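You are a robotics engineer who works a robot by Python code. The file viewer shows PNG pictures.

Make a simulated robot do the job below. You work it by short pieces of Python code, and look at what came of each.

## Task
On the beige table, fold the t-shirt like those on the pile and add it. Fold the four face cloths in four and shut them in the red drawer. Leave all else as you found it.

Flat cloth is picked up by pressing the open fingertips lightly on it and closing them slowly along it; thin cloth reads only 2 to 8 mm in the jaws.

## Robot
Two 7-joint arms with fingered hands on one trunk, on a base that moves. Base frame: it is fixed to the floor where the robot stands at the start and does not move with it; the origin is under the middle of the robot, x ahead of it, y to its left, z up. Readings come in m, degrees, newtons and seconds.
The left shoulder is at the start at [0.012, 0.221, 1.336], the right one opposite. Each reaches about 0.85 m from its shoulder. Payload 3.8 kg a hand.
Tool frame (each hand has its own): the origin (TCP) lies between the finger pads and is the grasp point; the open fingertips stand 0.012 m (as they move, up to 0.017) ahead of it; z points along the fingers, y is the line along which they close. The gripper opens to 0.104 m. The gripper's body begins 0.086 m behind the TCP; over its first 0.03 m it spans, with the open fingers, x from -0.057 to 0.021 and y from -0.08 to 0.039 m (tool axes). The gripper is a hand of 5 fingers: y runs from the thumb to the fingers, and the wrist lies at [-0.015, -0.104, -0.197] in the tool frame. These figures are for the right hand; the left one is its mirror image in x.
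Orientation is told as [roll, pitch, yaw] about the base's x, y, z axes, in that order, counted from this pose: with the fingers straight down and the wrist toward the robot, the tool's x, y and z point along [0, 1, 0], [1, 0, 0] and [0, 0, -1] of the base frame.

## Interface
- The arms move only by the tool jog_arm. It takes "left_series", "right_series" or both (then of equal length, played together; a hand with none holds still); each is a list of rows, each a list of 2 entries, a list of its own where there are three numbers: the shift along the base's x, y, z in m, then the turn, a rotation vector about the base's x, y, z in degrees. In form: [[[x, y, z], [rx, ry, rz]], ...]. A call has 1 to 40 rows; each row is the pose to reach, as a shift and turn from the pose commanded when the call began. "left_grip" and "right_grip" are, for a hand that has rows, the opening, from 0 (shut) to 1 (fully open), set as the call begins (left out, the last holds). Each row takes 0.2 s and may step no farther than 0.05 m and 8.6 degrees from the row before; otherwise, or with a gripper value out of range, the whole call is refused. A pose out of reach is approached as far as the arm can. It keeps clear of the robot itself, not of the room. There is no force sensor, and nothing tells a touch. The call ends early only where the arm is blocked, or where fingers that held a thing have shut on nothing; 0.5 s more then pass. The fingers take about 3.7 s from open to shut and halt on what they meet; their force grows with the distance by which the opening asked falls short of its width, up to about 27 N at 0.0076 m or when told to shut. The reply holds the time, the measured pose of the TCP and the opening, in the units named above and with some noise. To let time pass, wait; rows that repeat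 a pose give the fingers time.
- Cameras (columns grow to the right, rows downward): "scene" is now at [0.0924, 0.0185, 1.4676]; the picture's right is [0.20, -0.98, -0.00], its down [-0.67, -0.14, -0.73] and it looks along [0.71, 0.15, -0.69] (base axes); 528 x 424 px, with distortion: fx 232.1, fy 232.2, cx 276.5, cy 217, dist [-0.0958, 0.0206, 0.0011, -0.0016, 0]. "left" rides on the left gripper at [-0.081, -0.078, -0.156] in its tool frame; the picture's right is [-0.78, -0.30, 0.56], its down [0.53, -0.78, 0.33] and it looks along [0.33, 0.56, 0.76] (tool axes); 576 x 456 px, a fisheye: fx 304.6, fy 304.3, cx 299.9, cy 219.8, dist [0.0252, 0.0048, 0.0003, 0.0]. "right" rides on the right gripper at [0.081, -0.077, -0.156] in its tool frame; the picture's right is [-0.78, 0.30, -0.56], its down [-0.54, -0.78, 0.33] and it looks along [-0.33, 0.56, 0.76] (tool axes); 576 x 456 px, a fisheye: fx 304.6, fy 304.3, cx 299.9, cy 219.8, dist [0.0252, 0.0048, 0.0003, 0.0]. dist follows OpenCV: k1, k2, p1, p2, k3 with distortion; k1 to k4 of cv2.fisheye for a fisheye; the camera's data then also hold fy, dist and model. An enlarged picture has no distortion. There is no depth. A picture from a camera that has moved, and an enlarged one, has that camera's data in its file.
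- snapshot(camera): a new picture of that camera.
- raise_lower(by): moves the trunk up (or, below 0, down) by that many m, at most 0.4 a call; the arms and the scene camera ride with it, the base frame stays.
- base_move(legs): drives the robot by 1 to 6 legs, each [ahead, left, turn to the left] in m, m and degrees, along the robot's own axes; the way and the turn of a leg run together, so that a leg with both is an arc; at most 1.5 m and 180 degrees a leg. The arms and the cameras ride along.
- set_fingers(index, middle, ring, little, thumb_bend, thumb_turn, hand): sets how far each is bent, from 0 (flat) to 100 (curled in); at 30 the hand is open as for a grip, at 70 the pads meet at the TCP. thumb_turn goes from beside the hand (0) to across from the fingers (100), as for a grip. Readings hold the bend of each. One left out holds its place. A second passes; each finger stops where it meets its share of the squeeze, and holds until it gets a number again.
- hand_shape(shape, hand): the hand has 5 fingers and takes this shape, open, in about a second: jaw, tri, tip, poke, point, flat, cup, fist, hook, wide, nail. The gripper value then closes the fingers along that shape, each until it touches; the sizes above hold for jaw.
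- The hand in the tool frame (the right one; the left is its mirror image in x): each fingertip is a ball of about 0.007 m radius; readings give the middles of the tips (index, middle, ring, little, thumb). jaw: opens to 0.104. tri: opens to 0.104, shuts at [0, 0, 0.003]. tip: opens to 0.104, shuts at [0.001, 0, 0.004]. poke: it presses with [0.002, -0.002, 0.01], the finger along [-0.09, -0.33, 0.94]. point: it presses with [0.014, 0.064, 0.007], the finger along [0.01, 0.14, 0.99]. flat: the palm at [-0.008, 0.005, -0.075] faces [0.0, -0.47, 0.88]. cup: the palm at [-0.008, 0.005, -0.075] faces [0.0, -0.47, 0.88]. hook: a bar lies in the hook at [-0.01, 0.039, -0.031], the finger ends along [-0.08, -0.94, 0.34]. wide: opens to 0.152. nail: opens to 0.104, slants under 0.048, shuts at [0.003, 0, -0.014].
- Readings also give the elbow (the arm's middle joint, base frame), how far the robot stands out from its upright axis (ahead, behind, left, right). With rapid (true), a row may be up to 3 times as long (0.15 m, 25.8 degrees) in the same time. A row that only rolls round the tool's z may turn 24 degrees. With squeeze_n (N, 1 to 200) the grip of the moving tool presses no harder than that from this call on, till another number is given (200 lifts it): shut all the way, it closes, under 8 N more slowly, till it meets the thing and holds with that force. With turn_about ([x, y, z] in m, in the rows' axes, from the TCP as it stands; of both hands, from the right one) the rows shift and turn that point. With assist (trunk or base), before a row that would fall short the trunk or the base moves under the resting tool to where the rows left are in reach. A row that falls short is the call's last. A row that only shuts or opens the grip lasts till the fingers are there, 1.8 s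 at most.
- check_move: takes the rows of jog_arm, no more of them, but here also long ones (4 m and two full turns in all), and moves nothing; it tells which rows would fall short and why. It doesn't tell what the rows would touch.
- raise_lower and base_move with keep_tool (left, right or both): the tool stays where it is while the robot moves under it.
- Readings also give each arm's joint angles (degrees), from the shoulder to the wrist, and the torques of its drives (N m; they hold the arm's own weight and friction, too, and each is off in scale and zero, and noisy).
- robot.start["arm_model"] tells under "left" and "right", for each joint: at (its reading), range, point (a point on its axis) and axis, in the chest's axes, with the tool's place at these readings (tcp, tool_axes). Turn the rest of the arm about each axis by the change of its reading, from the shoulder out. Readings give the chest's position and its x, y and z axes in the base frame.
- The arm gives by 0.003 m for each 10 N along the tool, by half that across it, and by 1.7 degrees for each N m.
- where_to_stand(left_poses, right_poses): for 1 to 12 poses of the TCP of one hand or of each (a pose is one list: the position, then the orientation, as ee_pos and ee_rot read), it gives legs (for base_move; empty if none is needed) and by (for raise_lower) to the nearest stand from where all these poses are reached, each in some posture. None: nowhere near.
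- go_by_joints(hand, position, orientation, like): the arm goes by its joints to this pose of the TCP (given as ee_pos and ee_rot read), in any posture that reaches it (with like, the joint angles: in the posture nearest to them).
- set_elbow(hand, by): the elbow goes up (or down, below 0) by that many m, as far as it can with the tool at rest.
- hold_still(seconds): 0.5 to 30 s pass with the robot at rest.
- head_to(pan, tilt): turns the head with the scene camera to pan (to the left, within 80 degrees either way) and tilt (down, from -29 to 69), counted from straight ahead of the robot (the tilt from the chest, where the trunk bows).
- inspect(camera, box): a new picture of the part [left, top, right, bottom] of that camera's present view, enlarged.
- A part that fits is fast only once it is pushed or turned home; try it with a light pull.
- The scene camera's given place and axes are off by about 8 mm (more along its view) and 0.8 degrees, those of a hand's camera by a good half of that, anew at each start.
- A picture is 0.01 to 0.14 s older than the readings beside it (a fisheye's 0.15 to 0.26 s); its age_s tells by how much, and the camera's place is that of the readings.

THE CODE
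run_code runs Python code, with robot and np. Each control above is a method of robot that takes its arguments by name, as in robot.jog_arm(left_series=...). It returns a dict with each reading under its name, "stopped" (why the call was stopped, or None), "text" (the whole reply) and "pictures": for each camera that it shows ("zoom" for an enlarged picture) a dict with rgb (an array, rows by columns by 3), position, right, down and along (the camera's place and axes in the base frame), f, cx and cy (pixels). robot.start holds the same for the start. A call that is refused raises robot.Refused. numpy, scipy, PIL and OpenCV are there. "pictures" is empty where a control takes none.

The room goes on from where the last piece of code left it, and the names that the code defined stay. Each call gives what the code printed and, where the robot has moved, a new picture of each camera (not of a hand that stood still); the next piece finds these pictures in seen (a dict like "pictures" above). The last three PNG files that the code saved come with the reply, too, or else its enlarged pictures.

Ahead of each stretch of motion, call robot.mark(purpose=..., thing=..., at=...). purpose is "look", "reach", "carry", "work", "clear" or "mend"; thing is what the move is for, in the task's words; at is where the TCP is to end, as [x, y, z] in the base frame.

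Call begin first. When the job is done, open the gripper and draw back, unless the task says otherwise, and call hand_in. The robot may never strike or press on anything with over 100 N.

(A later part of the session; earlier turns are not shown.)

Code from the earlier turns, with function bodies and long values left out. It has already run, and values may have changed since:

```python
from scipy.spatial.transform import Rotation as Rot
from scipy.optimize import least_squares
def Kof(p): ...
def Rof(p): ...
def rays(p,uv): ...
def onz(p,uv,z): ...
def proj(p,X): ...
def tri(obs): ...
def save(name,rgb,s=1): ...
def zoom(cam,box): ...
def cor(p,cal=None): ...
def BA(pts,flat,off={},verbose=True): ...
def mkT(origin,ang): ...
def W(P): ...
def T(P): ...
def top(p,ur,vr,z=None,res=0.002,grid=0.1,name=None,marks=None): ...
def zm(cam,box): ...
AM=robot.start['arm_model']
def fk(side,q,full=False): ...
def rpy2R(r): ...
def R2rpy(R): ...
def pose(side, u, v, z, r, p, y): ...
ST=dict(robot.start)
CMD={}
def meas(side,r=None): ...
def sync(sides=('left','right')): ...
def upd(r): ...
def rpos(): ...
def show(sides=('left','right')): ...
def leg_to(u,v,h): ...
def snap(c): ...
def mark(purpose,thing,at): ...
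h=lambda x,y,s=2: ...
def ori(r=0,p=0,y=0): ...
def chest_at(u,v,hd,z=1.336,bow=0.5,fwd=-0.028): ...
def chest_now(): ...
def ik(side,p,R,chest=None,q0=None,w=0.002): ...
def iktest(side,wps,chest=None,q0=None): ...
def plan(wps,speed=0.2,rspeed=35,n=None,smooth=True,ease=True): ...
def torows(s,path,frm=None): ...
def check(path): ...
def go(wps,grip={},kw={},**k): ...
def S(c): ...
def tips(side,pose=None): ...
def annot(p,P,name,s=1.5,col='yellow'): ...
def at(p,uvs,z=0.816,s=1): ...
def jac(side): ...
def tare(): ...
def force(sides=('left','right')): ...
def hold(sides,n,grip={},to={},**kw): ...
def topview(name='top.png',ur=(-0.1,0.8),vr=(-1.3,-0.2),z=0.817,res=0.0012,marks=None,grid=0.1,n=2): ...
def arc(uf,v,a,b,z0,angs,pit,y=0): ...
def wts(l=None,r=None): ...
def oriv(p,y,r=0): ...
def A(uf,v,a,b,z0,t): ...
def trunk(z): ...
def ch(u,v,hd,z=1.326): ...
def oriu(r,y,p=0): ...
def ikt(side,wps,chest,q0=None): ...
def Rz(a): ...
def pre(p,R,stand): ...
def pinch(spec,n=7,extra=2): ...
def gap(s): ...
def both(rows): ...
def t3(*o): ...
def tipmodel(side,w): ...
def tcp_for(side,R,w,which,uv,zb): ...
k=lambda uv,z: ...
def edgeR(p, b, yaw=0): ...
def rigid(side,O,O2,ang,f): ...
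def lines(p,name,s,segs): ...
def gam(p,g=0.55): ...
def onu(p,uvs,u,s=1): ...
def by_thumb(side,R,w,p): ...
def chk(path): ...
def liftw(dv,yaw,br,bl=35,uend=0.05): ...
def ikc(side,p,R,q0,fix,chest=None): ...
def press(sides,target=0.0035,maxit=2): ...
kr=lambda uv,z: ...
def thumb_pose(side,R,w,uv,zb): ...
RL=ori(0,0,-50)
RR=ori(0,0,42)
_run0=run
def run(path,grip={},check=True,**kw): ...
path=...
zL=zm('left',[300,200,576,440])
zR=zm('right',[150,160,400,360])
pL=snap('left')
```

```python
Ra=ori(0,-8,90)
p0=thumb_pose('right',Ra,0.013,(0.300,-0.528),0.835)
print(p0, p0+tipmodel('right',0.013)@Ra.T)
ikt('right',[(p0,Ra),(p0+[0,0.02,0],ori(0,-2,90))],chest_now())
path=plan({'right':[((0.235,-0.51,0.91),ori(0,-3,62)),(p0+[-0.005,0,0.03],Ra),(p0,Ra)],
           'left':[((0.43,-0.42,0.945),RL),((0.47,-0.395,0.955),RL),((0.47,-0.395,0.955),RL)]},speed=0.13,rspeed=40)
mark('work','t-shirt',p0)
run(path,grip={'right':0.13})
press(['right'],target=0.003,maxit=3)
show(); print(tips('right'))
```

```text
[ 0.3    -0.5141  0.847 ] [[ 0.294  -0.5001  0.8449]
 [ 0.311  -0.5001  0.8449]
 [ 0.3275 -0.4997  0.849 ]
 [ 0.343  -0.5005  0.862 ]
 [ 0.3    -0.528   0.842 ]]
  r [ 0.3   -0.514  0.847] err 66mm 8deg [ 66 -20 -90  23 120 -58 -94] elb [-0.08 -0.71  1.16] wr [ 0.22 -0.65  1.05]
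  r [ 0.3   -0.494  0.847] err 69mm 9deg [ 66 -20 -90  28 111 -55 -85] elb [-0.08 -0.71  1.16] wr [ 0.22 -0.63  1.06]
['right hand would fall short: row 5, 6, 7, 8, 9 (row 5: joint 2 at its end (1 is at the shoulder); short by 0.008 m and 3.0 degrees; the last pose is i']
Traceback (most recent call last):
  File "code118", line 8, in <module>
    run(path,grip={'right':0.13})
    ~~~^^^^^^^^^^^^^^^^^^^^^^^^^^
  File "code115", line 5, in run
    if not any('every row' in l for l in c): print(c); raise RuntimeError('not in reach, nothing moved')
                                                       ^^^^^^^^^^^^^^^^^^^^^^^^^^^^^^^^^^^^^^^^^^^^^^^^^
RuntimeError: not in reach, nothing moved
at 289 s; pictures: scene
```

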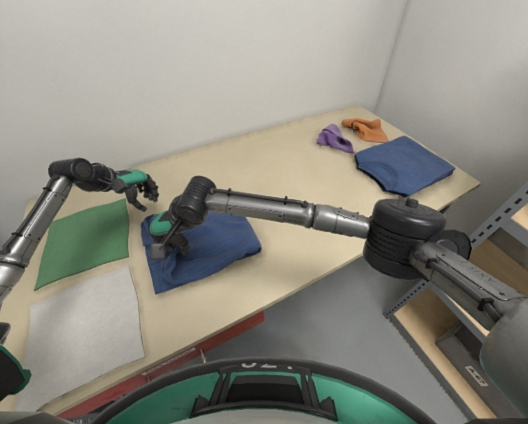

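```python
def finger_pose(side,R,w,uv,zb):
    t=tipmodel(side,w)@R.T; m=t[[0,1]].mean(0); return np.array([uv[0]-m[0],uv[1]-m[1],zb+0.007-m[2]])
Ra=ori(0,8,-90)
p0=finger_pose('left',Ra,0.013,(0.308,-0.530),0.835)
print(p0, p0+tipmodel('left',0.013)@Ra.T)
path=plan({'left':[((0.35,-0.48,0.91),ori(0,3,-68)),(p0+[0.003,0,0.03],Ra),(p0,Ra)],
           'right':[((0.175,-0.59,0.925),RR),((0.16,-0.675,0.925),RR),((0.16,-0.68,0.925),RR)]},speed=0.14,rspeed=40)
mark('work','t-shirt',p0)
run(path,grip={'left':0.13,'right':0.4})
press(['left'],target=0.003,maxit=3)
show(); print(tips('left'))
```

```text
[ 0.3055 -0.5172  0.8478] [[ 0.2995 -0.53    0.842 ]
 [ 0.3165 -0.53    0.842 ]
 [ 0.333  -0.5315  0.8458]
 [ 0.3485 -0.5343  0.8586]
 [ 0.3055 -0.5024  0.8469]]
give {'left': np.float64(0.3)}
give {'left': np.float64(0.1)}
give {'left': np.float64(0.5)}
t 293.3 robot [ -0.2581  -0.504  -29.9161] chest [-0.2781 -0.4928  1.2778] bow 1.8 out [0.57, 0.38, 0.46, 0.4]
left [ 0.3055 -0.517   0.8395] [  0.2   7.6 -89.8] w 0.0117 err [0.  0.2 2.8] q [26.7, 36.5, -23.8, 77.6, 64.5, -71.5, -52.9] elbow [ 0.0579 -0.2404  1.0691]
right [ 0.1598 -0.6793  0.9252] [-0.1 -0.1 42.2] w 0.0403 err [-0.2  0.7  0.2] q [62.7, 27.0, -79.3, 91.9, 70.9, -51.1, -11.5] elbow [-0.1963 -0.9173  1.149 ]
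[[ 0.2995 -0.5297  0.8345]
 [ 0.3174 -0.5295  0.8339]
 [ 0.3333 -0.531   0.8375]
 [ 0.3483 -0.5342  0.8489]
 [ 0.3048 -0.5018  0.839 ]]
at 293 s; pictures: scene, right, left
```

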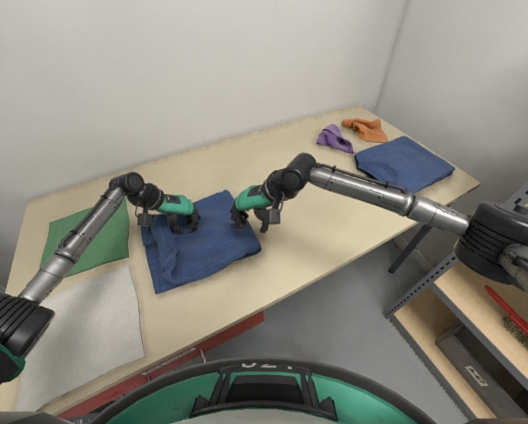

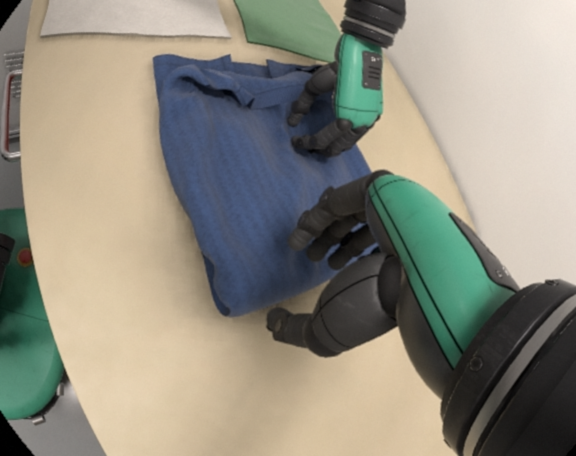

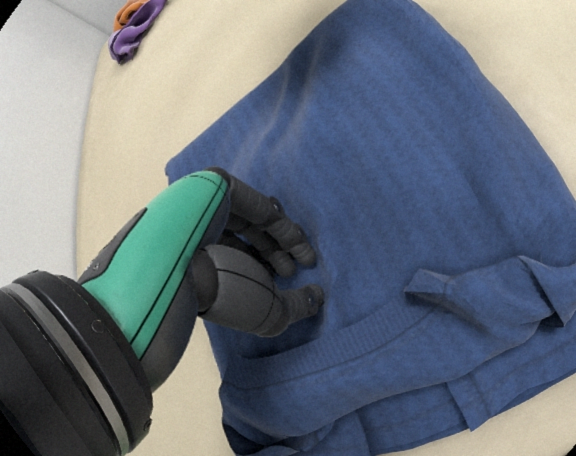

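```python
N=16; path={'left':[]}
for i in range(1,N+1):
    f=i/N; w=0.013+f*0.091
    ang=np.degrees(np.arctan(0.0075/(w+0.015)))+np.degrees(np.arctan(0.001/(w+0.015)))*0
    ang=min(ang,8)
    R=ori(0,ang,-90); path['left'].append((finger_pose('left',R,w,(0.306,-0.53-0.03*f),0.8245),R))
p,R=path['left'][-1]
th=p+R@tipmodel('left',0.104)[4]; print(th)
for dv,an,dz in [(0.008,-1,0.001),(0.028,-4,0.001),(0.05,-5,0.0),(0.062,-5,0.012),(0.062,-4,0.04)]:
    R=ori(0,an,-90); path['left'].append((by_thumb('left',R,0.104,th+[0,dv,dz]),R))
mark('work','t-shirt',path['left'][-3][0])
run(path,grip={'left':1.0})
show(['left'])
topview(vr=(-0.8,-0.3),ur=(0.05,0.5),res=0.0006,n=1,z=0.83,grid=0.05)
```

```text
[ 0.3035 -0.4413  0.84  ]
t 298.1 robot [ -0.2581  -0.504  -29.9161] chest [-0.2772 -0.4929  1.278 ] bow 1.9 out [0.53, 0.38, 0.5, 0.4]
left [ 0.3035 -0.438   0.8871] [  0.   -3.9 -89.9] w 0.0978 err [-0.   0.9 -0.1] q [11.5, 47.5, -6.8, 86.3, 83.9, -71.6, -63.7] elbow [ 0.0272 -0.1664  1.0849]
at 298 s; pictures: scene, left, top.png
```

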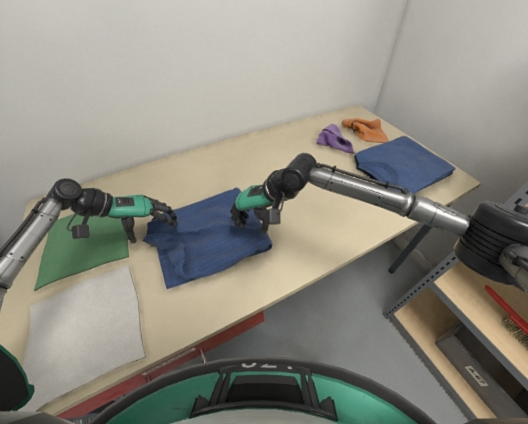

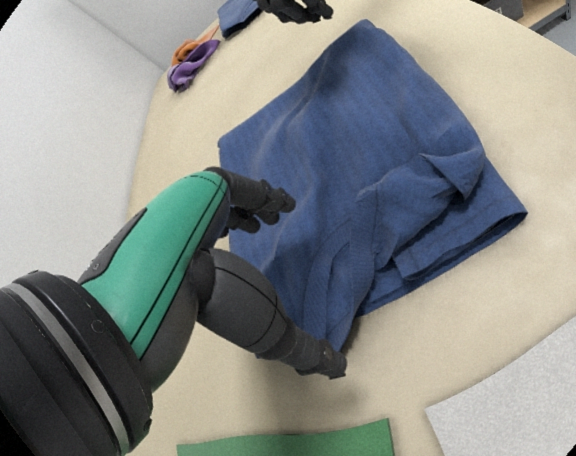

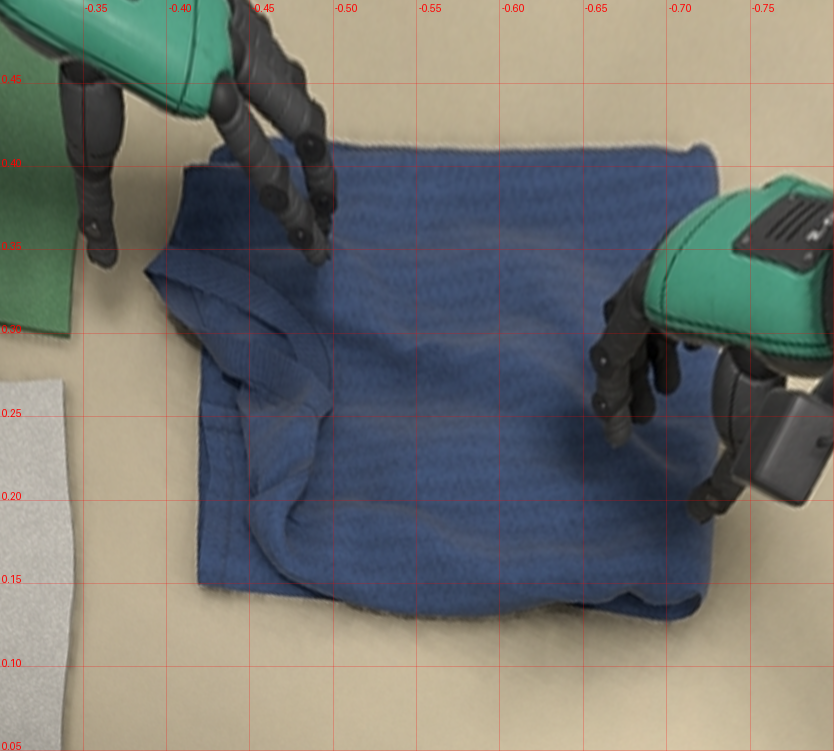

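```python
zL=zm('left',[300,110,540,350]); save('left.png',gam(zL,0.7)['rgb'],1.6)
zR=zm('right',[140,20,340,200]); save('right.png',gam(zR,0.7)['rgb'],1.6)
top([zL],(0.1,0.4),(-0.62,-0.36),0.84,res=0.0004,name='top.png',grid=0.05);
```

```text
at 301 s; pictures: left.png, right.png, top.png
```

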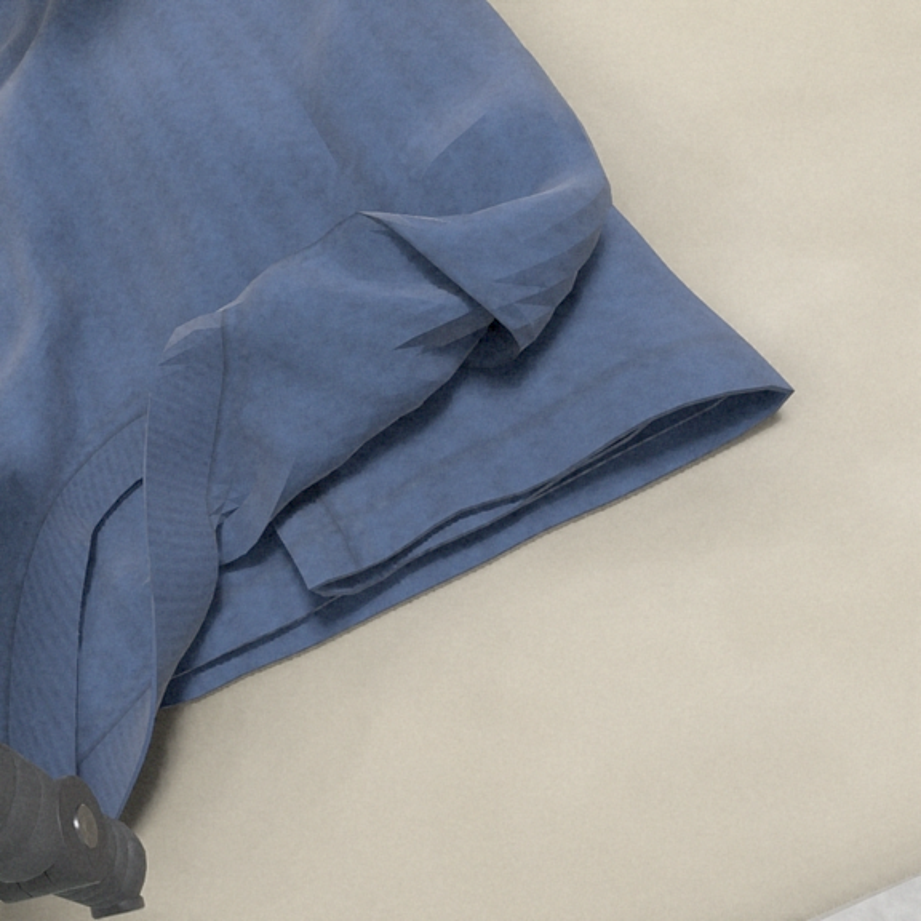

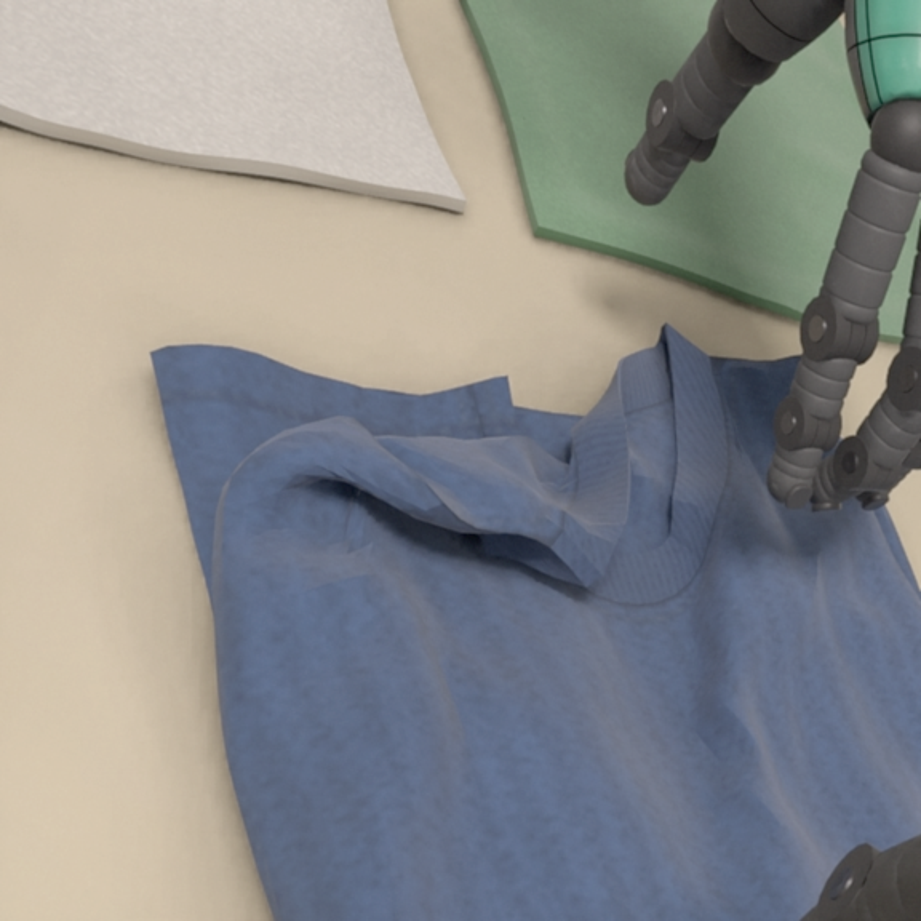

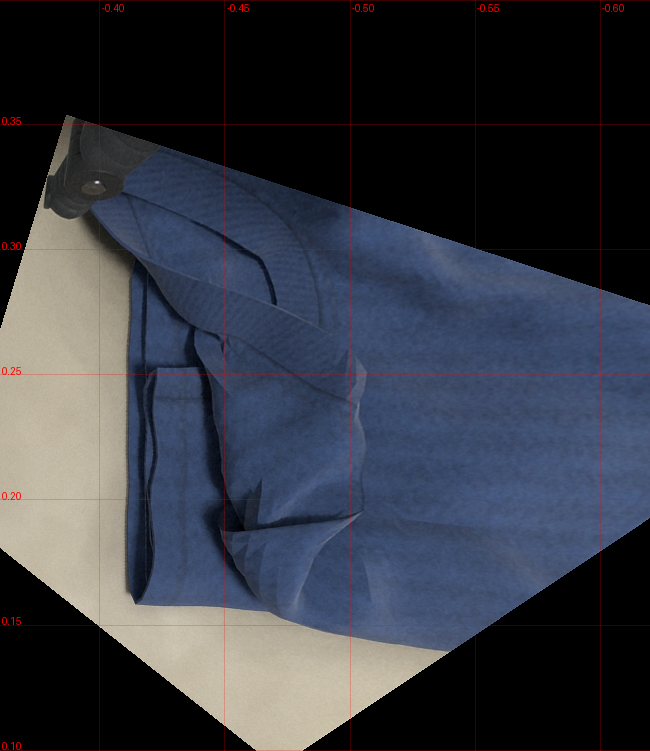

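```python
YW=-74
Ra=ori(0,8,YW)
pin=np.array([0.238,-0.548])
p0=finger_pose('left',Ra,0.013,pin,0.829)
path=plan({'left':[((0.27,-0.49,0.905),ori(0,3,-82)),(p0+[0.003,0,0.04],Ra),(p0+[0,0,0.012],Ra),(p0,Ra)]},n=16)
mark('work','t-shirt',p0)
run(path,grip={'left':0.13})
press(['left'],target=0.003,maxit=3)
show(['left']); print(tips('left'))
```

```text
give {'left': np.float64(0.3)}
give {'left': np.float64(1.2)}
t 304.9 robot [ -0.2581  -0.504  -29.9161] chest [-0.2776 -0.4928  1.278 ] bow 1.8 out [0.52, 0.38, 0.48, 0.4]
left [ 0.2323 -0.5363  0.8393] [  0.1   7.8 -73.8] w 0.0133 err [0.2 0.  1.2] q [13.0, 39.4, -23.6, 99.7, 50.9, -65.8, -21.7] elbow [ 0.017  -0.203   1.0531]
[[ 0.2301 -0.5502  0.8331]
 [ 0.2467 -0.5465  0.8335]
 [ 0.2626 -0.5419  0.8364]
 [ 0.2787 -0.5426  0.8487]
 [ 0.2284 -0.5216  0.8385]]
at 305 s; pictures: scene, left
```

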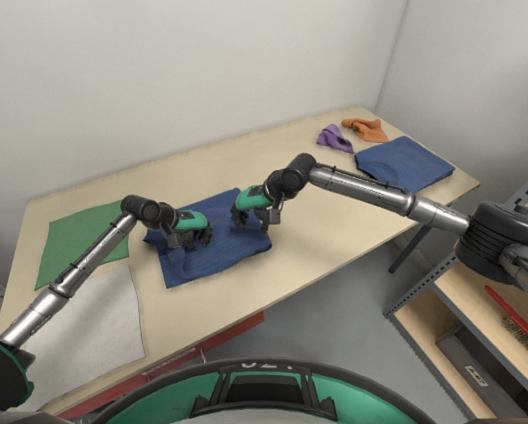

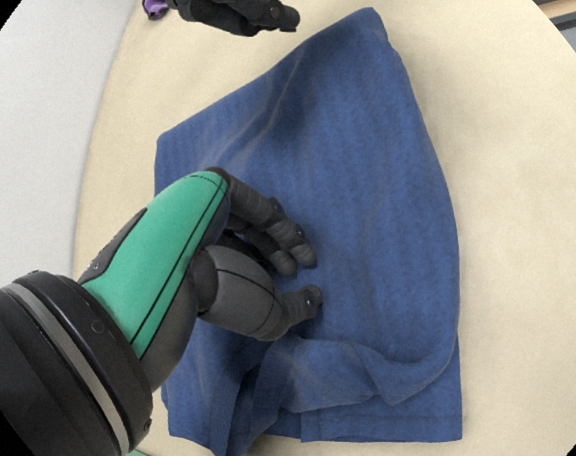

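```python
def spread(side,yaw,pin,pin2,zb,w0=0.013,w1=0.104,rise=0.0075,by='fingers',sweep=0.04):
    """pin with fingers (or thumb), spread the other side along the cloth, sweep on and lift"""
    N=int(round((w1-w0)/0.0057)); out=[]; sg=1 if by=='fingers' else -1
    for i in range(1,N+1):
        f=i/N; w=w0+f*(w1-w0); ang=sg*min(8,np.degrees(np.arctan(rise/(w+0.015)))); R=ori(0,ang,yaw)
        uv=np.array(pin)*(1-f)+np.array(pin2)*f
        out.append(((finger_pose if by=='fingers' else thumb_pose)(side,R,w,uv,zb),R))
    p,R=out[-1]; t=tipmodel(side,w1); m=t[4] if by=='fingers' else t[:2].mean(0); th=p+R@m
    d=-sg*np.array([np.cos(np.radians(yaw)),np.sin(np.radians(yaw)),0])
    for k,an,dz in [(0.15,1,0.001),(0.55,4,0.001),(1,5,0),(1.2,5,0.012),(1.2,4,0.04)]:
        R=ori(0,-sg*an,yaw); out.append((th+d*sweep*k+[0,0,dz]-R@m,R))
    return {side:out}
path=spread('left',YW,pin,pin+[-0.004,-0.005],0.8232,sweep=0.045)
mark('work','t-shirt',path['left'][-3][0])
run(path,grip={'left':1.0})
show(['left'])
topview(vr=(-0.8,-0.3),ur=(0.05,0.5),res=0.0006,n=1,z=0.83,grid=0.05)
```

```text
t 309.6 robot [ -0.2581  -0.504  -29.9161] chest [-0.2775 -0.4928  1.278 ] bow 1.9 out [0.52, 0.38, 0.54, 0.4]
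left [ 0.1997 -0.4448  0.8861] [ -0.1  -4.2 -73.8] w 0.104 err [-0.8  0.2  0.2] q [-21.9, 56.9, 3.6, 117.5, 72.8, -48.2, -31.6] elbow [-0.0428 -0.0899  1.1199]
at 310 s; pictures: scene, left, top.png
```

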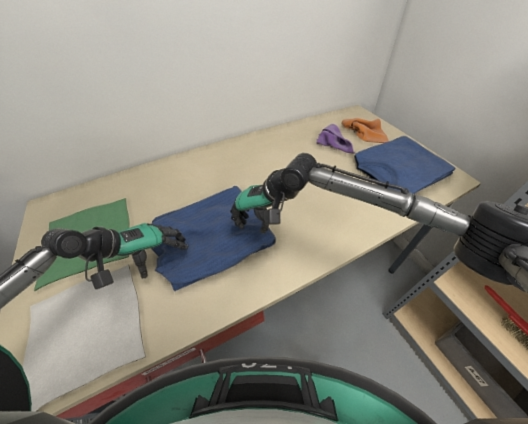

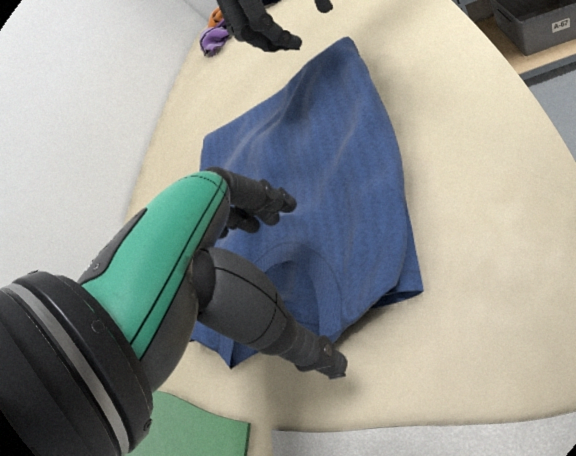

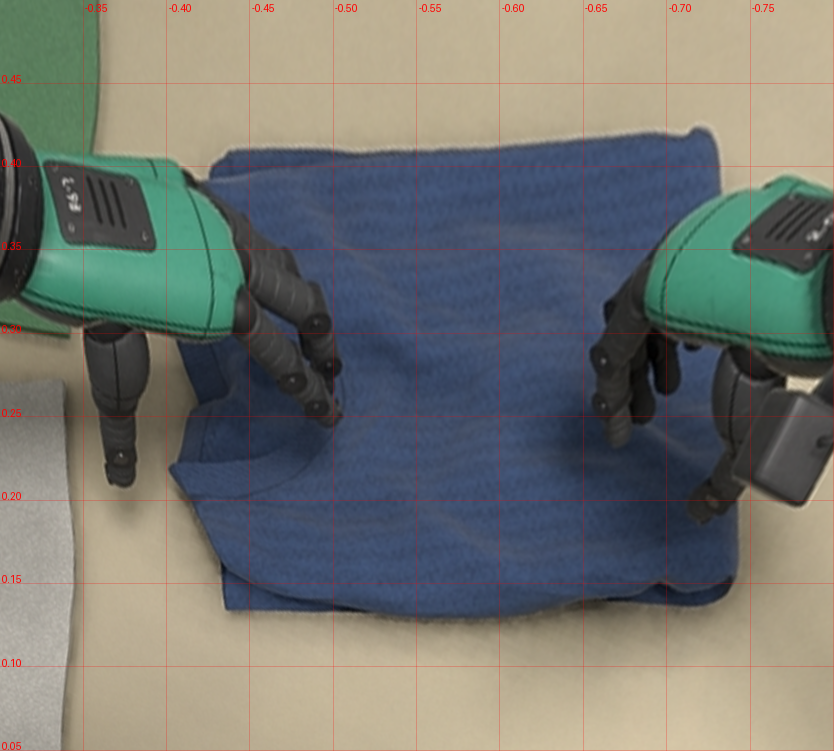

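```python
pR=snap('right'); pL=snap('left')
zR=zm('right',[170,130,420,350]); save('right.png',gam(zR,0.7)['rgb'],1.4)
zL=zm('left',[170,10,400,200]); save('left.png',gam(zL,0.7)['rgb'],1.4)
zs=zm('scene',[335,100,485,220]); top([zs],(0.0,0.7),(-1.65,-1.1),0.85,res=0.0008,name='top.png',grid=0.05)
POST=np.array([-0.17,-1.33])
def postclr(P):
    out=[]
    for a,b,r in [(P[1],P[3],0.06),(P[3],P[3],0.085),(P[3],P[5],0.05)]:
        S=np.linspace(a,b,20); d=[np.hypot(max(0,s[0]-POST[0]),max(0,s[1]-POST[1])) for s in S]; out.append(round(min(d)-r,3))
    return out
for st in [(-0.256,-0.85,-30),(-0.22,-0.87,-15)]:
  C=ch(*st,1.277)
  for yaw in [42,65]:
    for q0 in [[40,5,-40,60,50,-60,-50],[40,0,-15,60,30,-70,-70]]:
        q,ep,er,P=ik('right',(0.13,-1.28,0.90),ori(0,-15,yaw),C,q0); print(st,yaw,round(ep),np.round(q).astype(int),np.round(P[3],2),postclr(P))
  for pt in [15,0,-15]:
    q,ep,er,P=ik('left',(0.30,-1.28,0.90),ori(0,pt,-70),C,[46,12,-30,49,33,-49,-9]); print(' L',pt,round(ep),np.round(q).astype(int),np.round(P[3],2))
```

```text
(-0.256, -0.85, -30) 42 0 [ 34  24 -15  67  78 -76 -73] [-0.26 -1.23  1.06] [np.float64(0.037), np.float64(0.012), np.float64(-0.009)]
(-0.256, -0.85, -30) 42 0 [ 33   9   6  67  56 -89 -78] [-0.22 -1.18  1.04] [np.float64(0.088), np.float64(0.063), np.float64(0.029)]
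(-0.256, -0.85, -30) 65 0 [ 52  18 -20  38  78 -93 -98] [-0.19 -1.24  1.12] [np.float64(0.032), np.float64(0.007), np.float64(0.015)]
(-0.256, -0.85, -30) 65 0 [  51   10    2   38   56 -100 -101] [-0.17 -1.22  1.11] [np.float64(0.055), np.float64(0.03), np.float64(0.037)]
 L 15 69 [ 75 -17 -66  11  63 -49 -14] [ 0.04 -0.9   1.21]
 L 0 39 [ 72 -16 -58  11  61 -38 -21] [ 0.05 -0.89  1.19]
 L -15 16 [ 67 -15 -43  11  64 -26 -38] [ 0.05 -0.88  1.18]
(-0.22, -0.87, -15) 42 0 [  3  30  13  94  77 -79 -67] [-0.26 -1.24  1.03] [np.float64(0.027), np.float64(0.002), np.float64(-0.016)]
(-0.22, -0.87, -15) 42 0 [ 11  12  27  94  59 -95 -73] [-0.21 -1.18  1.  ] [np.float64(0.095), np.float64(0.07), np.float64(0.036)]
(-0.22, -0.87, -15) 65 0 [ 17  36   1  78  87 -92 -84] [-0.22 -1.28  1.06] [np.float64(-0.009), np.float64(-0.034), np.float64(-0.024)]
(-0.22, -0.87, -15) 65 0 [  21   19   19   78   65 -107  -88] [-0.18 -1.22  1.03] [np.float64(0.049), np.float64(0.024), np.float64(0.031)]
 L 15 85 [ 75 -20 -90  28  78 -47  -5] [ 0.07 -0.85  1.2 ]
 L 0 56 [ 73 -20 -90  26  81 -34 -10] [ 0.06 -0.85  1.19]
 L -15 31 [ 69 -20 -90  23  93 -21 -24] [ 0.06 -0.85  1.17]
at 310 s; pictures: right.png, left.png, top.png
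```

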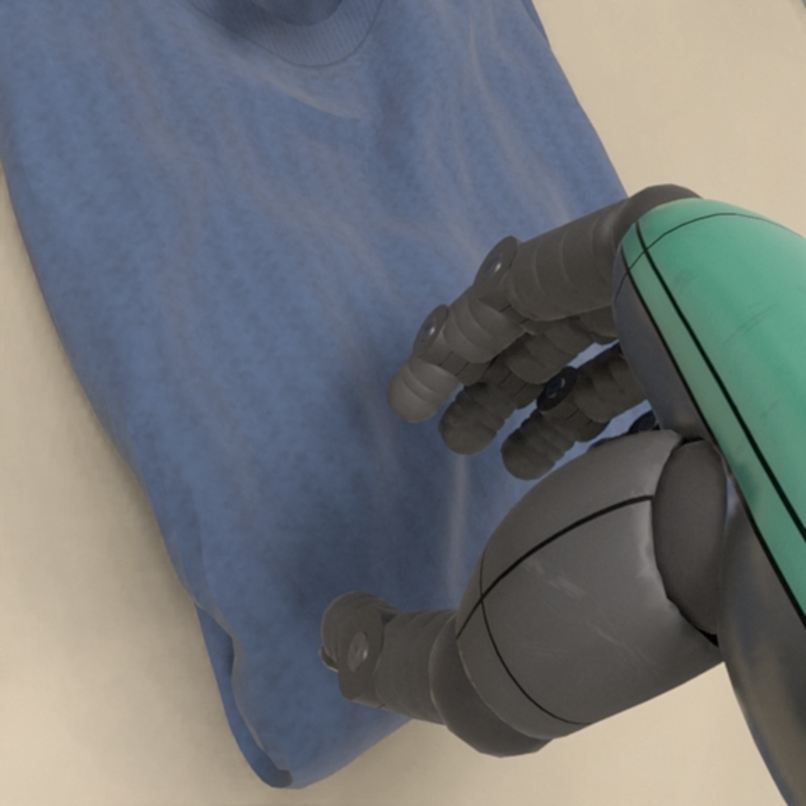

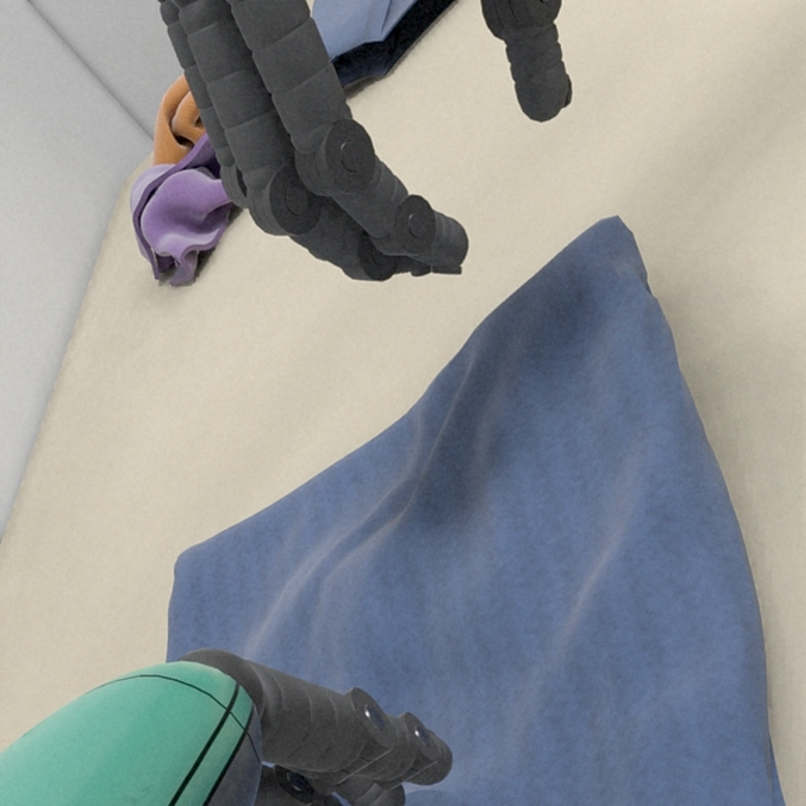

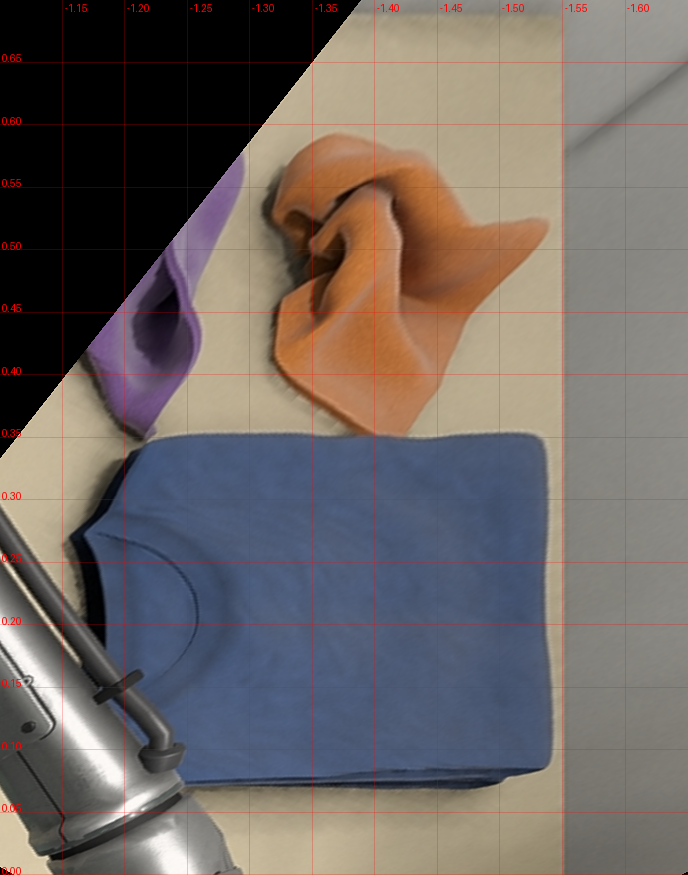

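```python
def swivels(side,p,R,C,q0):
    out=[]
    for q3 in [-45,-30,-15,0,15,30]:
        c,Rc=C; pt=Rc.T@(np.array(p)-c); Rt=Rc.T@R; rg=np.array(AM[side]['range'])
        def f(q):
            a,b=fk(side,q); return np.r_[(a-pt)*100,Rot.from_matrix(b@Rt.T).as_rotvec()*30,(q[2]-q3)*0.05]
        qq=np.array(q0,float); qq[2]=q3
        s=least_squares(f,qq,bounds=(rg[:,0]+3,rg[:,1]-3),x_scale=30,max_nfev=80)
        P=fk(side,s.x,True)[2]@Rc.T+c; e=np.linalg.norm(f(s.x)[:3])*10
        print('   err%3.0f'%e,np.round(s.x).astype(int),'elb',np.round(P[3],2),'wr',np.round(P[5],2),[float(x) for x in postclr(P)])
for st in [(-0.20,-0.92,0),(-0.20,-0.90,10),(-0.24,-0.92,0)]:
  for R,nm in [(ori(0,10,-85),'p10'),(ori(0,-15,-75),'p-15')]:
    print(st,nm); swivels('right',(0.214,-1.505,0.885),R,ch(*st,1.277),[30,20,0,70,0,-70,50])
```

```text
(-0.2, -0.92, 0) p10
   err  0 [ 30  76 -45  82  51 -73  96] elb [-0.12 -1.42  1.2 ] wr [ 0.19 -1.44  1.1 ] [-0.028, -0.033, 0.002]
   err  0 [ 19  72 -30  82  46 -76  93] elb [-0.12 -1.41  1.18] wr [ 0.19 -1.44  1.1 ] [-0.031, -0.039, -0.004]
   err  0 [ 12  65 -15  82  39 -80  88] elb [-0.13 -1.4   1.15] wr [ 0.19 -1.44  1.1 ] [-0.034, -0.045, -0.01]
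   err  0 [  9  54   0  82  27 -86  79] elb [-0.13 -1.38  1.11] wr [ 0.19 -1.44  1.1 ] [-0.03, -0.045, -0.01]
   err  0 [ 12  38  15  82   9 -90  65] elb [-0.11 -1.33  1.06] wr [ 0.19 -1.44  1.1 ] [-0.005, -0.029, 0.006]
   err  0 [ 19  21  30  82 -12 -90  49] elb [-0.08 -1.26  1.03] wr [ 0.19 -1.44  1.1 ] [0.056, 0.032, 0.067]
(-0.2, -0.92, 0) p-15
   err  0 [ 20  75 -45  95  18 -76 111] elb [-0.13 -1.42  1.19] wr [ 0.16 -1.36  1.05] [-0.036, -0.046, -0.011]
   err  0 [  9  71 -30  95  14 -78 106] elb [-0.14 -1.41  1.17] wr [ 0.16 -1.36  1.05] [-0.043, -0.056, -0.021]
   err  0 [  0  63 -15  95   8 -79  98] elb [-0.16 -1.4   1.14] wr [ 0.16 -1.36  1.05] [-0.051, -0.07, -0.035]
   err  0 [ -3  49   0  95  -3 -80  85] elb [-0.17 -1.36  1.08] wr [ 0.16 -1.36  1.05] [-0.059, -0.083, -0.048]
   err  0 [  0  28  15  95 -19 -76  66] elb [-0.16 -1.29  1.02] wr [ 0.16 -1.36  1.05] [-0.015, -0.04, -0.005]
   err  0 [  9   8  30  95 -33 -68  48] elb [-0.12 -1.2   0.99] wr [ 0.16 -1.36  1.05] [0.08, 0.055, 0.088]
(-0.2, -0.9, 10) p10
   err  0 [  9  96 -45  85  68 -54 103] elb [-0.07 -1.4   1.29] wr [ 0.19 -1.44  1.1 ] [0.02, 0.014, 0.049]
   err  9 [-30  76  15  82  52 -70  93] elb [-0.1  -1.4   1.21] wr [ 0.21 -1.44  1.09] [-0.0, -0.015, 0.02]
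   err  5 [-31  73  19  83  49 -72  91] elb [-0.11 -1.39  1.19] wr [ 0.2  -1.44  1.09] [-0.008, -0.026, 0.009]
   err  3 [-31  71  21  84  47 -73  90] elb [-0.12 -1.39  1.19] wr [ 0.2  -1.44  1.1 ] [-0.012, -0.031, 0.004]
   err  1 [-31  69  22  85  46 -74  89] elb [-0.12 -1.39  1.18] wr [ 0.19 -1.44  1.1 ] [-0.015, -0.035, -0.0]
   err  0 [-11  47  30  85  22 -86  70] elb [-0.12 -1.34  1.09] wr [ 0.19 -1.44  1.1 ] [-0.011, -0.035, -0.0]
(-0.2, -0.9, 10) p-15
   err  0 [  2  95 -45  98  29 -65 129] elb [-0.07 -1.4   1.28] wr [ 0.16 -1.36  1.05] [0.021, 0.016, 0.051]
   err  8 [-39  76  12  96  18 -73 113] elb [-0.11 -1.4   1.21] wr [ 0.17 -1.36  1.04] [-0.01, -0.029, 0.006]
   err  4 [-39  72  15  97  16 -73 109] elb [-0.13 -1.4   1.19] wr [ 0.16 -1.36  1.04] [-0.02, -0.042, -0.007]
   err  2 [-39  70  17  98  15 -74 107] elb [-0.13 -1.39  1.19] wr [ 0.16 -1.36  1.05] [-0.025, -0.049, -0.014]
   err  0 [-40  68  18  98  14 -74 106] elb [-0.14 -1.39  1.18] wr [ 0.16 -1.36  1.05] [-0.029, -0.054, -0.019]
   err  0 [-15  32  30  98 -12 -74  69] elb [-0.16 -1.29  1.04] wr [ 0.16 -1.36  1.05] [-0.015, -0.04, -0.005]
(-0.24, -0.92, 0) p10
   err  0 [ 37  67 -45  71  46 -76  90] elb [-0.12 -1.4   1.18] wr [ 0.19 -1.44  1.1 ] [-0.041, -0.039, -0.004]
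   err  0 [ 29  62 -30  71  39 -79  86] elb [-0.13 -1.39  1.15] wr [ 0.19 -1.44  1.1 ] [-0.042, -0.043, -0.008]
   err  0 [ 23  55 -15  71  29 -83  80] elb [-0.13 -1.38  1.12] wr [ 0.19 -1.44  1.1 ] [-0.038, -0.044, -0.009]
   err  0 [ 21  44   0  71  16 -87  72] elb [-0.12 -1.35  1.09] wr [ 0.19 -1.44  1.1 ] [-0.024, -0.038, -0.003]
   err  0 [ 23  32  15  71  -1 -88  60] elb [-0.1  -1.3   1.06] wr [ 0.19 -1.44  1.1 ] [0.01, -0.014, 0.021]
   err  0 [ 29  19  30  71 -19 -86  48] elb [-0.07 -1.25  1.05] wr [ 0.19 -1.44  1.1 ] [0.06, 0.039, 0.074]
(-0.24, -0.92, 0) p-15
   err  0 [ 27  67 -45  86  16 -77 104] elb [-0.15 -1.4   1.16] wr [ 0.16 -1.36  1.05] [-0.055, -0.06, -0.025]
   err  0 [ 17  62 -30  86  10 -78  98] elb [-0.16 -1.39  1.14] wr [ 0.16 -1.36  1.05] [-0.059, -0.07, -0.035]
   err  0 [ 11  53 -15  86   2 -79  89] elb [-0.16 -1.37  1.1 ] wr [ 0.16 -1.36  1.05] [-0.06, -0.08, -0.045]
   err  0 [  8  40   0  86 -10 -78  77] elb [-0.17 -1.33  1.06] wr [ 0.16 -1.36  1.05] [-0.057, -0.082, -0.047]
   err  0 [ 11  23  15  86 -25 -73  62] elb [-0.15 -1.26  1.02] wr [ 0.16 -1.36  1.05] [0.008, -0.017, 0.018]
   err  0 [ 17   8  30  86 -38 -65  48] elb [-0.12 -1.19  1.  ] wr [ 0.16 -1.36  1.05] [0.085, 0.06, 0.093]
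at 310 s; pictures: none, as the robot has not moved
```

```python
for st in [(-0.22,-0.80,0),(-0.22,-0.77,0),(-0.22,-0.78,-10)]:
  for R,nm in [(ori(0,5,-85),'p5')]:
    print(st,nm); swivels('right',(0.214,-1.51,0.875),R,ch(*st,1.277),[30,20,0,50,0,-70,50])
print('start'); swivels('right',(0.28,-0.715,0.835),ori(0,15,-85),ch(-0.22,-0.48,0,1.277),[30,20,0,50,0,-70,50])
print(t3((zR,278/1.4*1,785/1.4,1),(zL,612/1.4,215/1.4,1)))
zs=zm('scene',[200,170,290,270]); top([zs],(0.1,0.45),(-0.8,-0.55),0.825,res=0.0005,name='top.png',grid=0.05);
top([zL],(0.1,0.45),(-0.8,-0.55),0.835,res=0.0005,name='top2.png',grid=0.05);
```

```text
(-0.22, -0.8, 0) p5
   err  0 [ 43  63 -45  46  44 -62  73] elb [-0.08 -1.27  1.17] wr [ 0.19 -1.42  1.08] [0.043, 0.018, 0.053]
   err  0 [ 37  59 -30  46  36 -65  70] elb [-0.09 -1.26  1.16] wr [ 0.19 -1.42  1.08] [0.046, 0.021, 0.056]
   err  0 [ 33  54 -15  46  25 -67  65] elb [-0.08 -1.25  1.14] wr [ 0.19 -1.42  1.08] [0.055, 0.03, 0.065]
   err  0 [ 32  48   0  46  13 -69  59] elb [-0.08 -1.24  1.12] wr [ 0.19 -1.42  1.08] [0.07, 0.045, 0.08]
   err  0 [ 33  41  15  46  -1 -70  53] elb [-0.06 -1.22  1.11] wr [ 0.19 -1.42  1.08] [0.094, 0.069, 0.104]
   err  0 [ 37  34  30  46 -16 -69  45] elb [-0.05 -1.2   1.1 ] wr [ 0.19 -1.42  1.08] [0.123, 0.098, 0.133]
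(-0.22, -0.77, 0) p5
   err  0 [ 51  57 -45  29  43 -57  63] elb [-0.05 -1.22  1.17] wr [ 0.19 -1.42  1.08] [0.098, 0.073, 0.108]
   err  0 [ 47  54 -30  29  32 -59  60] elb [-0.05 -1.22  1.16] wr [ 0.19 -1.42  1.08] [0.102, 0.077, 0.112]
   err  0 [ 45  51 -15  29  21 -60  57] elb [-0.05 -1.21  1.15] wr [ 0.19 -1.42  1.08] [0.108, 0.083, 0.118]
   err  0 [ 44  47   0  29   8 -61  53] elb [-0.04 -1.2   1.15] wr [ 0.19 -1.42  1.08] [0.118, 0.093, 0.128]
   err  0 [ 45  43  15  29  -5 -61  49] elb [-0.04 -1.19  1.14] wr [ 0.19 -1.42  1.08] [0.13, 0.105, 0.14]
   err  0 [ 47  39  30  29 -20 -61  44] elb [-0.03 -1.18  1.14] wr [ 0.19 -1.42  1.08] [0.144, 0.119, 0.154]
(-0.22, -0.78, -10) p5
   err  8 [ 66  37 -45  11  31 -53  58] elb [-0.04 -1.2   1.18] wr [ 0.18 -1.42  1.08] [0.126, 0.101, 0.136]
   err  8 [ 65  36 -30  11  17 -54  56] elb [-0.04 -1.2   1.18] wr [ 0.18 -1.42  1.08] [0.126, 0.101, 0.136]
   err  8 [ 64  34 -15  11   4 -54  55] elb [-0.04 -1.2   1.18] wr [ 0.18 -1.42  1.08] [0.126, 0.101, 0.136]
   err  8 [ 64  33   0  11 -10 -54  53] elb [-0.04 -1.2   1.18] wr [ 0.18 -1.42  1.08] [0.126, 0.101, 0.136]
   err  8 [ 64  31  15  11 -24 -53  51] elb [-0.04 -1.2   1.18] wr [ 0.18 -1.42  1.08] [0.126, 0.101, 0.136]
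   err  8 [ 65  30  30  11 -39 -53  50] elb [-0.04 -1.2   1.18] wr [ 0.18 -1.42  1.08] [0.126, 0.101, 0.136]
start
   err  0 [  38   29  -45   80   24 -100  115] elb [-0.03 -0.82  1.07] wr [ 0.26 -0.67  1.05] [0.466, 0.441, 0.476]
   err  0 [  30   20  -30   80    9 -103  105] elb [-0.05 -0.79  1.04] wr [ 0.26 -0.67  1.05] [0.497, 0.472, 0.507]
   err  0 [  25    8  -15   80   -9 -103   94] elb [-0.06 -0.74  1.02] wr [ 0.26 -0.67  1.05] [0.544, 0.519, 0.554]
   err  0 [ 23  -5   0  80 -27 -99  82] elb [-0.07 -0.67  1.02] wr [ 0.26 -0.67  1.05] [0.569, 0.579, 0.614]
   err  0 [ 25 -19  15  80 -44 -92  72] elb [-0.06 -0.62  1.03] wr [ 0.26 -0.67  1.05] [0.569, 0.638, 0.673]
   err  1 [ 26 -20  17  80 -46 -91  71] elb [-0.06 -0.61  1.03] wr [ 0.26 -0.67  1.05] [0.569, 0.644, 0.678]
(array([ 0.1374, -0.7315,  0.8571]), [0.0041, 0.0041])
at 310 s; pictures: top.png, top2.png
```

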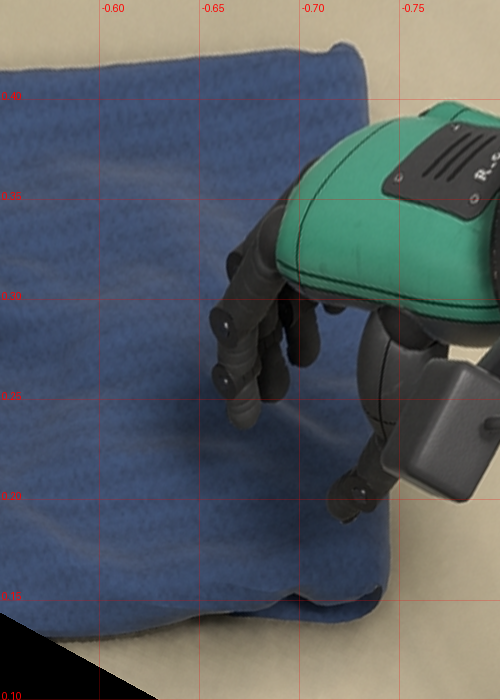

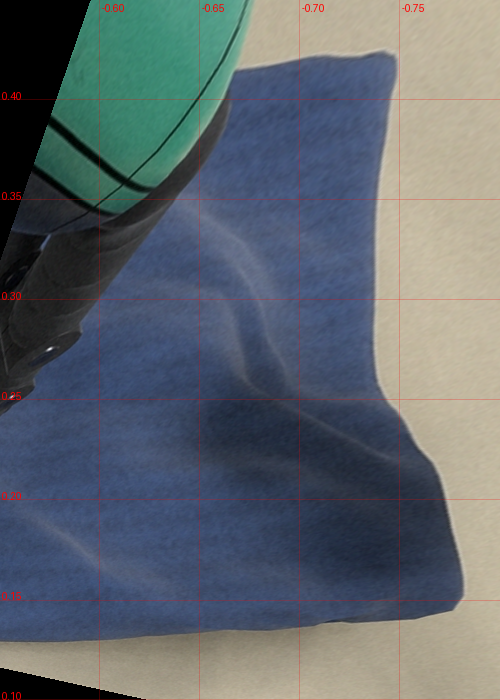

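```python
stand=(-0.225,-0.48,0)
RR=ori(0,12,-85)
g0=thumb_pose('right',RR,0.05,(0.277,-0.683),0.824); print(g0,g0+tipmodel('right',0.05)@RR.T)
b=pre(g0+[0,0,0.085],RR,stand); a=pre((0.21,-0.37,0.96),ori(0,0,-25),stand); print(a[0],b[0])
path=plan({'left':[((0.19,-0.55,0.935),ori(0,-2,-66)),((0.185,-0.60,0.955),ori(0,0,-60)),a],'right':[((0.13,-0.80,0.94),ori(0,4,-10)),((0.09,-0.89,0.93),ori(0,8,-62)),b]},speed=0.2,rspeed=42)
print(len(path['left']),chk(path))
mark('reach','t-shirt',g0)
run(path,grip={'left':0.4,'right':0.48})
show()
r=rpos(); D=Rz(stand[2]-r[2])
for s in ['left','right']:
    print(s, D@(T(np.array(ST[s+'_elbow']))-[r[0],r[1],0])+[stand[0],stand[1],0])
```

```text
[ 0.2799 -0.7158  0.8271] [[ 0.2885 -0.7456  0.8165]
 [ 0.2716 -0.7471  0.8165]
 [ 0.2553 -0.7503  0.8202]
 [ 0.2402 -0.7553  0.8327]
 [ 0.277  -0.683   0.831 ]]
[ 0.1738 -0.6256  0.96  ] [ 0.062  -0.9602  0.9121]
20 ['every row is in reach']
t 314.0 robot [ -0.2581  -0.504  -29.9161] chest [-0.2774 -0.4928  1.278 ] bow 1.9 out [0.54, 0.38, 0.44, 0.45]
left [ 0.1736 -0.6253  0.9603] [  0.    0.2 -54.8] w 0.0405 err [-0.2  0.3  0.3] q [18.0, 32.4, -28.8, 121.8, 28.8, -79.9, 17.3] elbow [ 0.0219 -0.2431  1.0398]
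right [ 0.062  -0.9601  0.9119] [  -0.1   12.  -115.3] w 0.0474 err [ 0.   0.1 -0.2] q [52.7, 36.4, -59.8, 86.5, 38.5, -106.6, 123.2] elbow [-0.2518 -0.9385  1.13  ]
left [-0.1125 -0.1142  1.0398]
right [-0.0029 -0.8535  1.13  ]
at 314 s; pictures: scene, right, left
```

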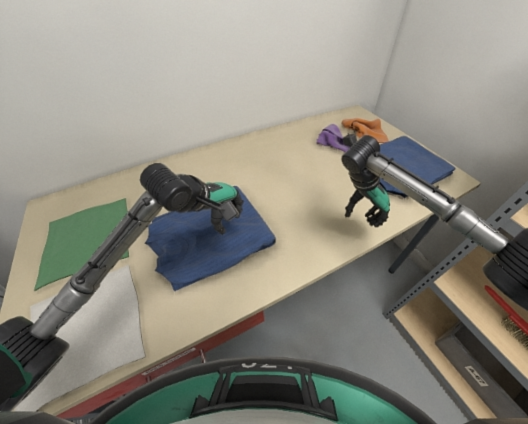

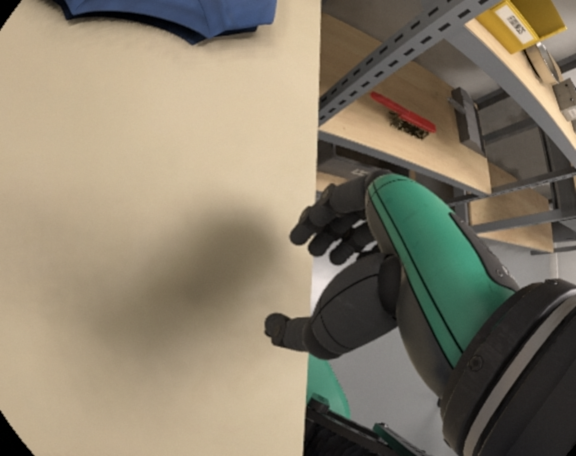

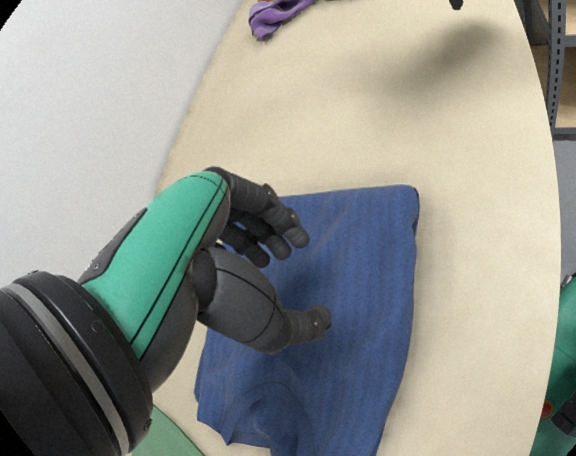

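```python
upd(robot.base_move(legs=[leg_to(*stand)])); sync(); print(ST['stopped']); show()
pR=snap('right'); t=g0+tipmodel('right',0.05)@RR.T; t[:,2]-=0.005
annot(gam(pR,0.7),t[[0,1,2,4]],'right.png',1.6)
topview(vr=(-0.9,-0.3),ur=(0.05,0.5),res=0.0007,n=1,z=0.825,grid=0.05,marks=t)
```

```text
None
t 315.7 robot [-0.2255 -0.4764  0.7839] chest [-0.2467 -0.4778  1.278 ] bow 1.9 out [0.54, 0.36, 0.44, 0.45]
left [ 0.2088 -0.3625  0.9598] [ -0.1   0.1 -24.2] w 0.0405 err [0. 0. 0.] q [17.9, 32.4, -28.8, 121.8, 28.9, -79.8, 17.3] elbow [-0.1177 -0.1115  1.0398]
right [ 0.2833 -0.7069  0.9121] [ -0.1  11.8 -84.5] w 0.0474 err [0. 0. 0.] q [52.7, 36.4, -59.9, 86.5, 38.4, -106.6, 123.1] elbow [ 0.002  -0.8489  1.1298]
Traceback (most recent call last):
  File "code128", line 4, in <module>
    topview(vr=(-0.9,-0.3),ur=(0.05,0.5),res=0.0007,n=1,z=0.825,grid=0.05,marks=t)
    ~~~~~~~^^^^^^^^^^^^^^^^^^^^^^^^^^^^^^^^^^^^^^^^^^^^^^^^^^^^^^^^^^^^^^^^^^^^^^^
  File "code16", line 14, in topview
    return top(ps,ur,vr,z,res=res,name=name,marks=marks,grid=grid)
  File "code5", line 34, in top
    for m in (marks or []):
              ^^^^^^^^^^^
ValueError: The truth value of an array with more than one element is ambiguous. Use a.any() or a.all()
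at 316 s; pictures: scene, right, left, right.png
```

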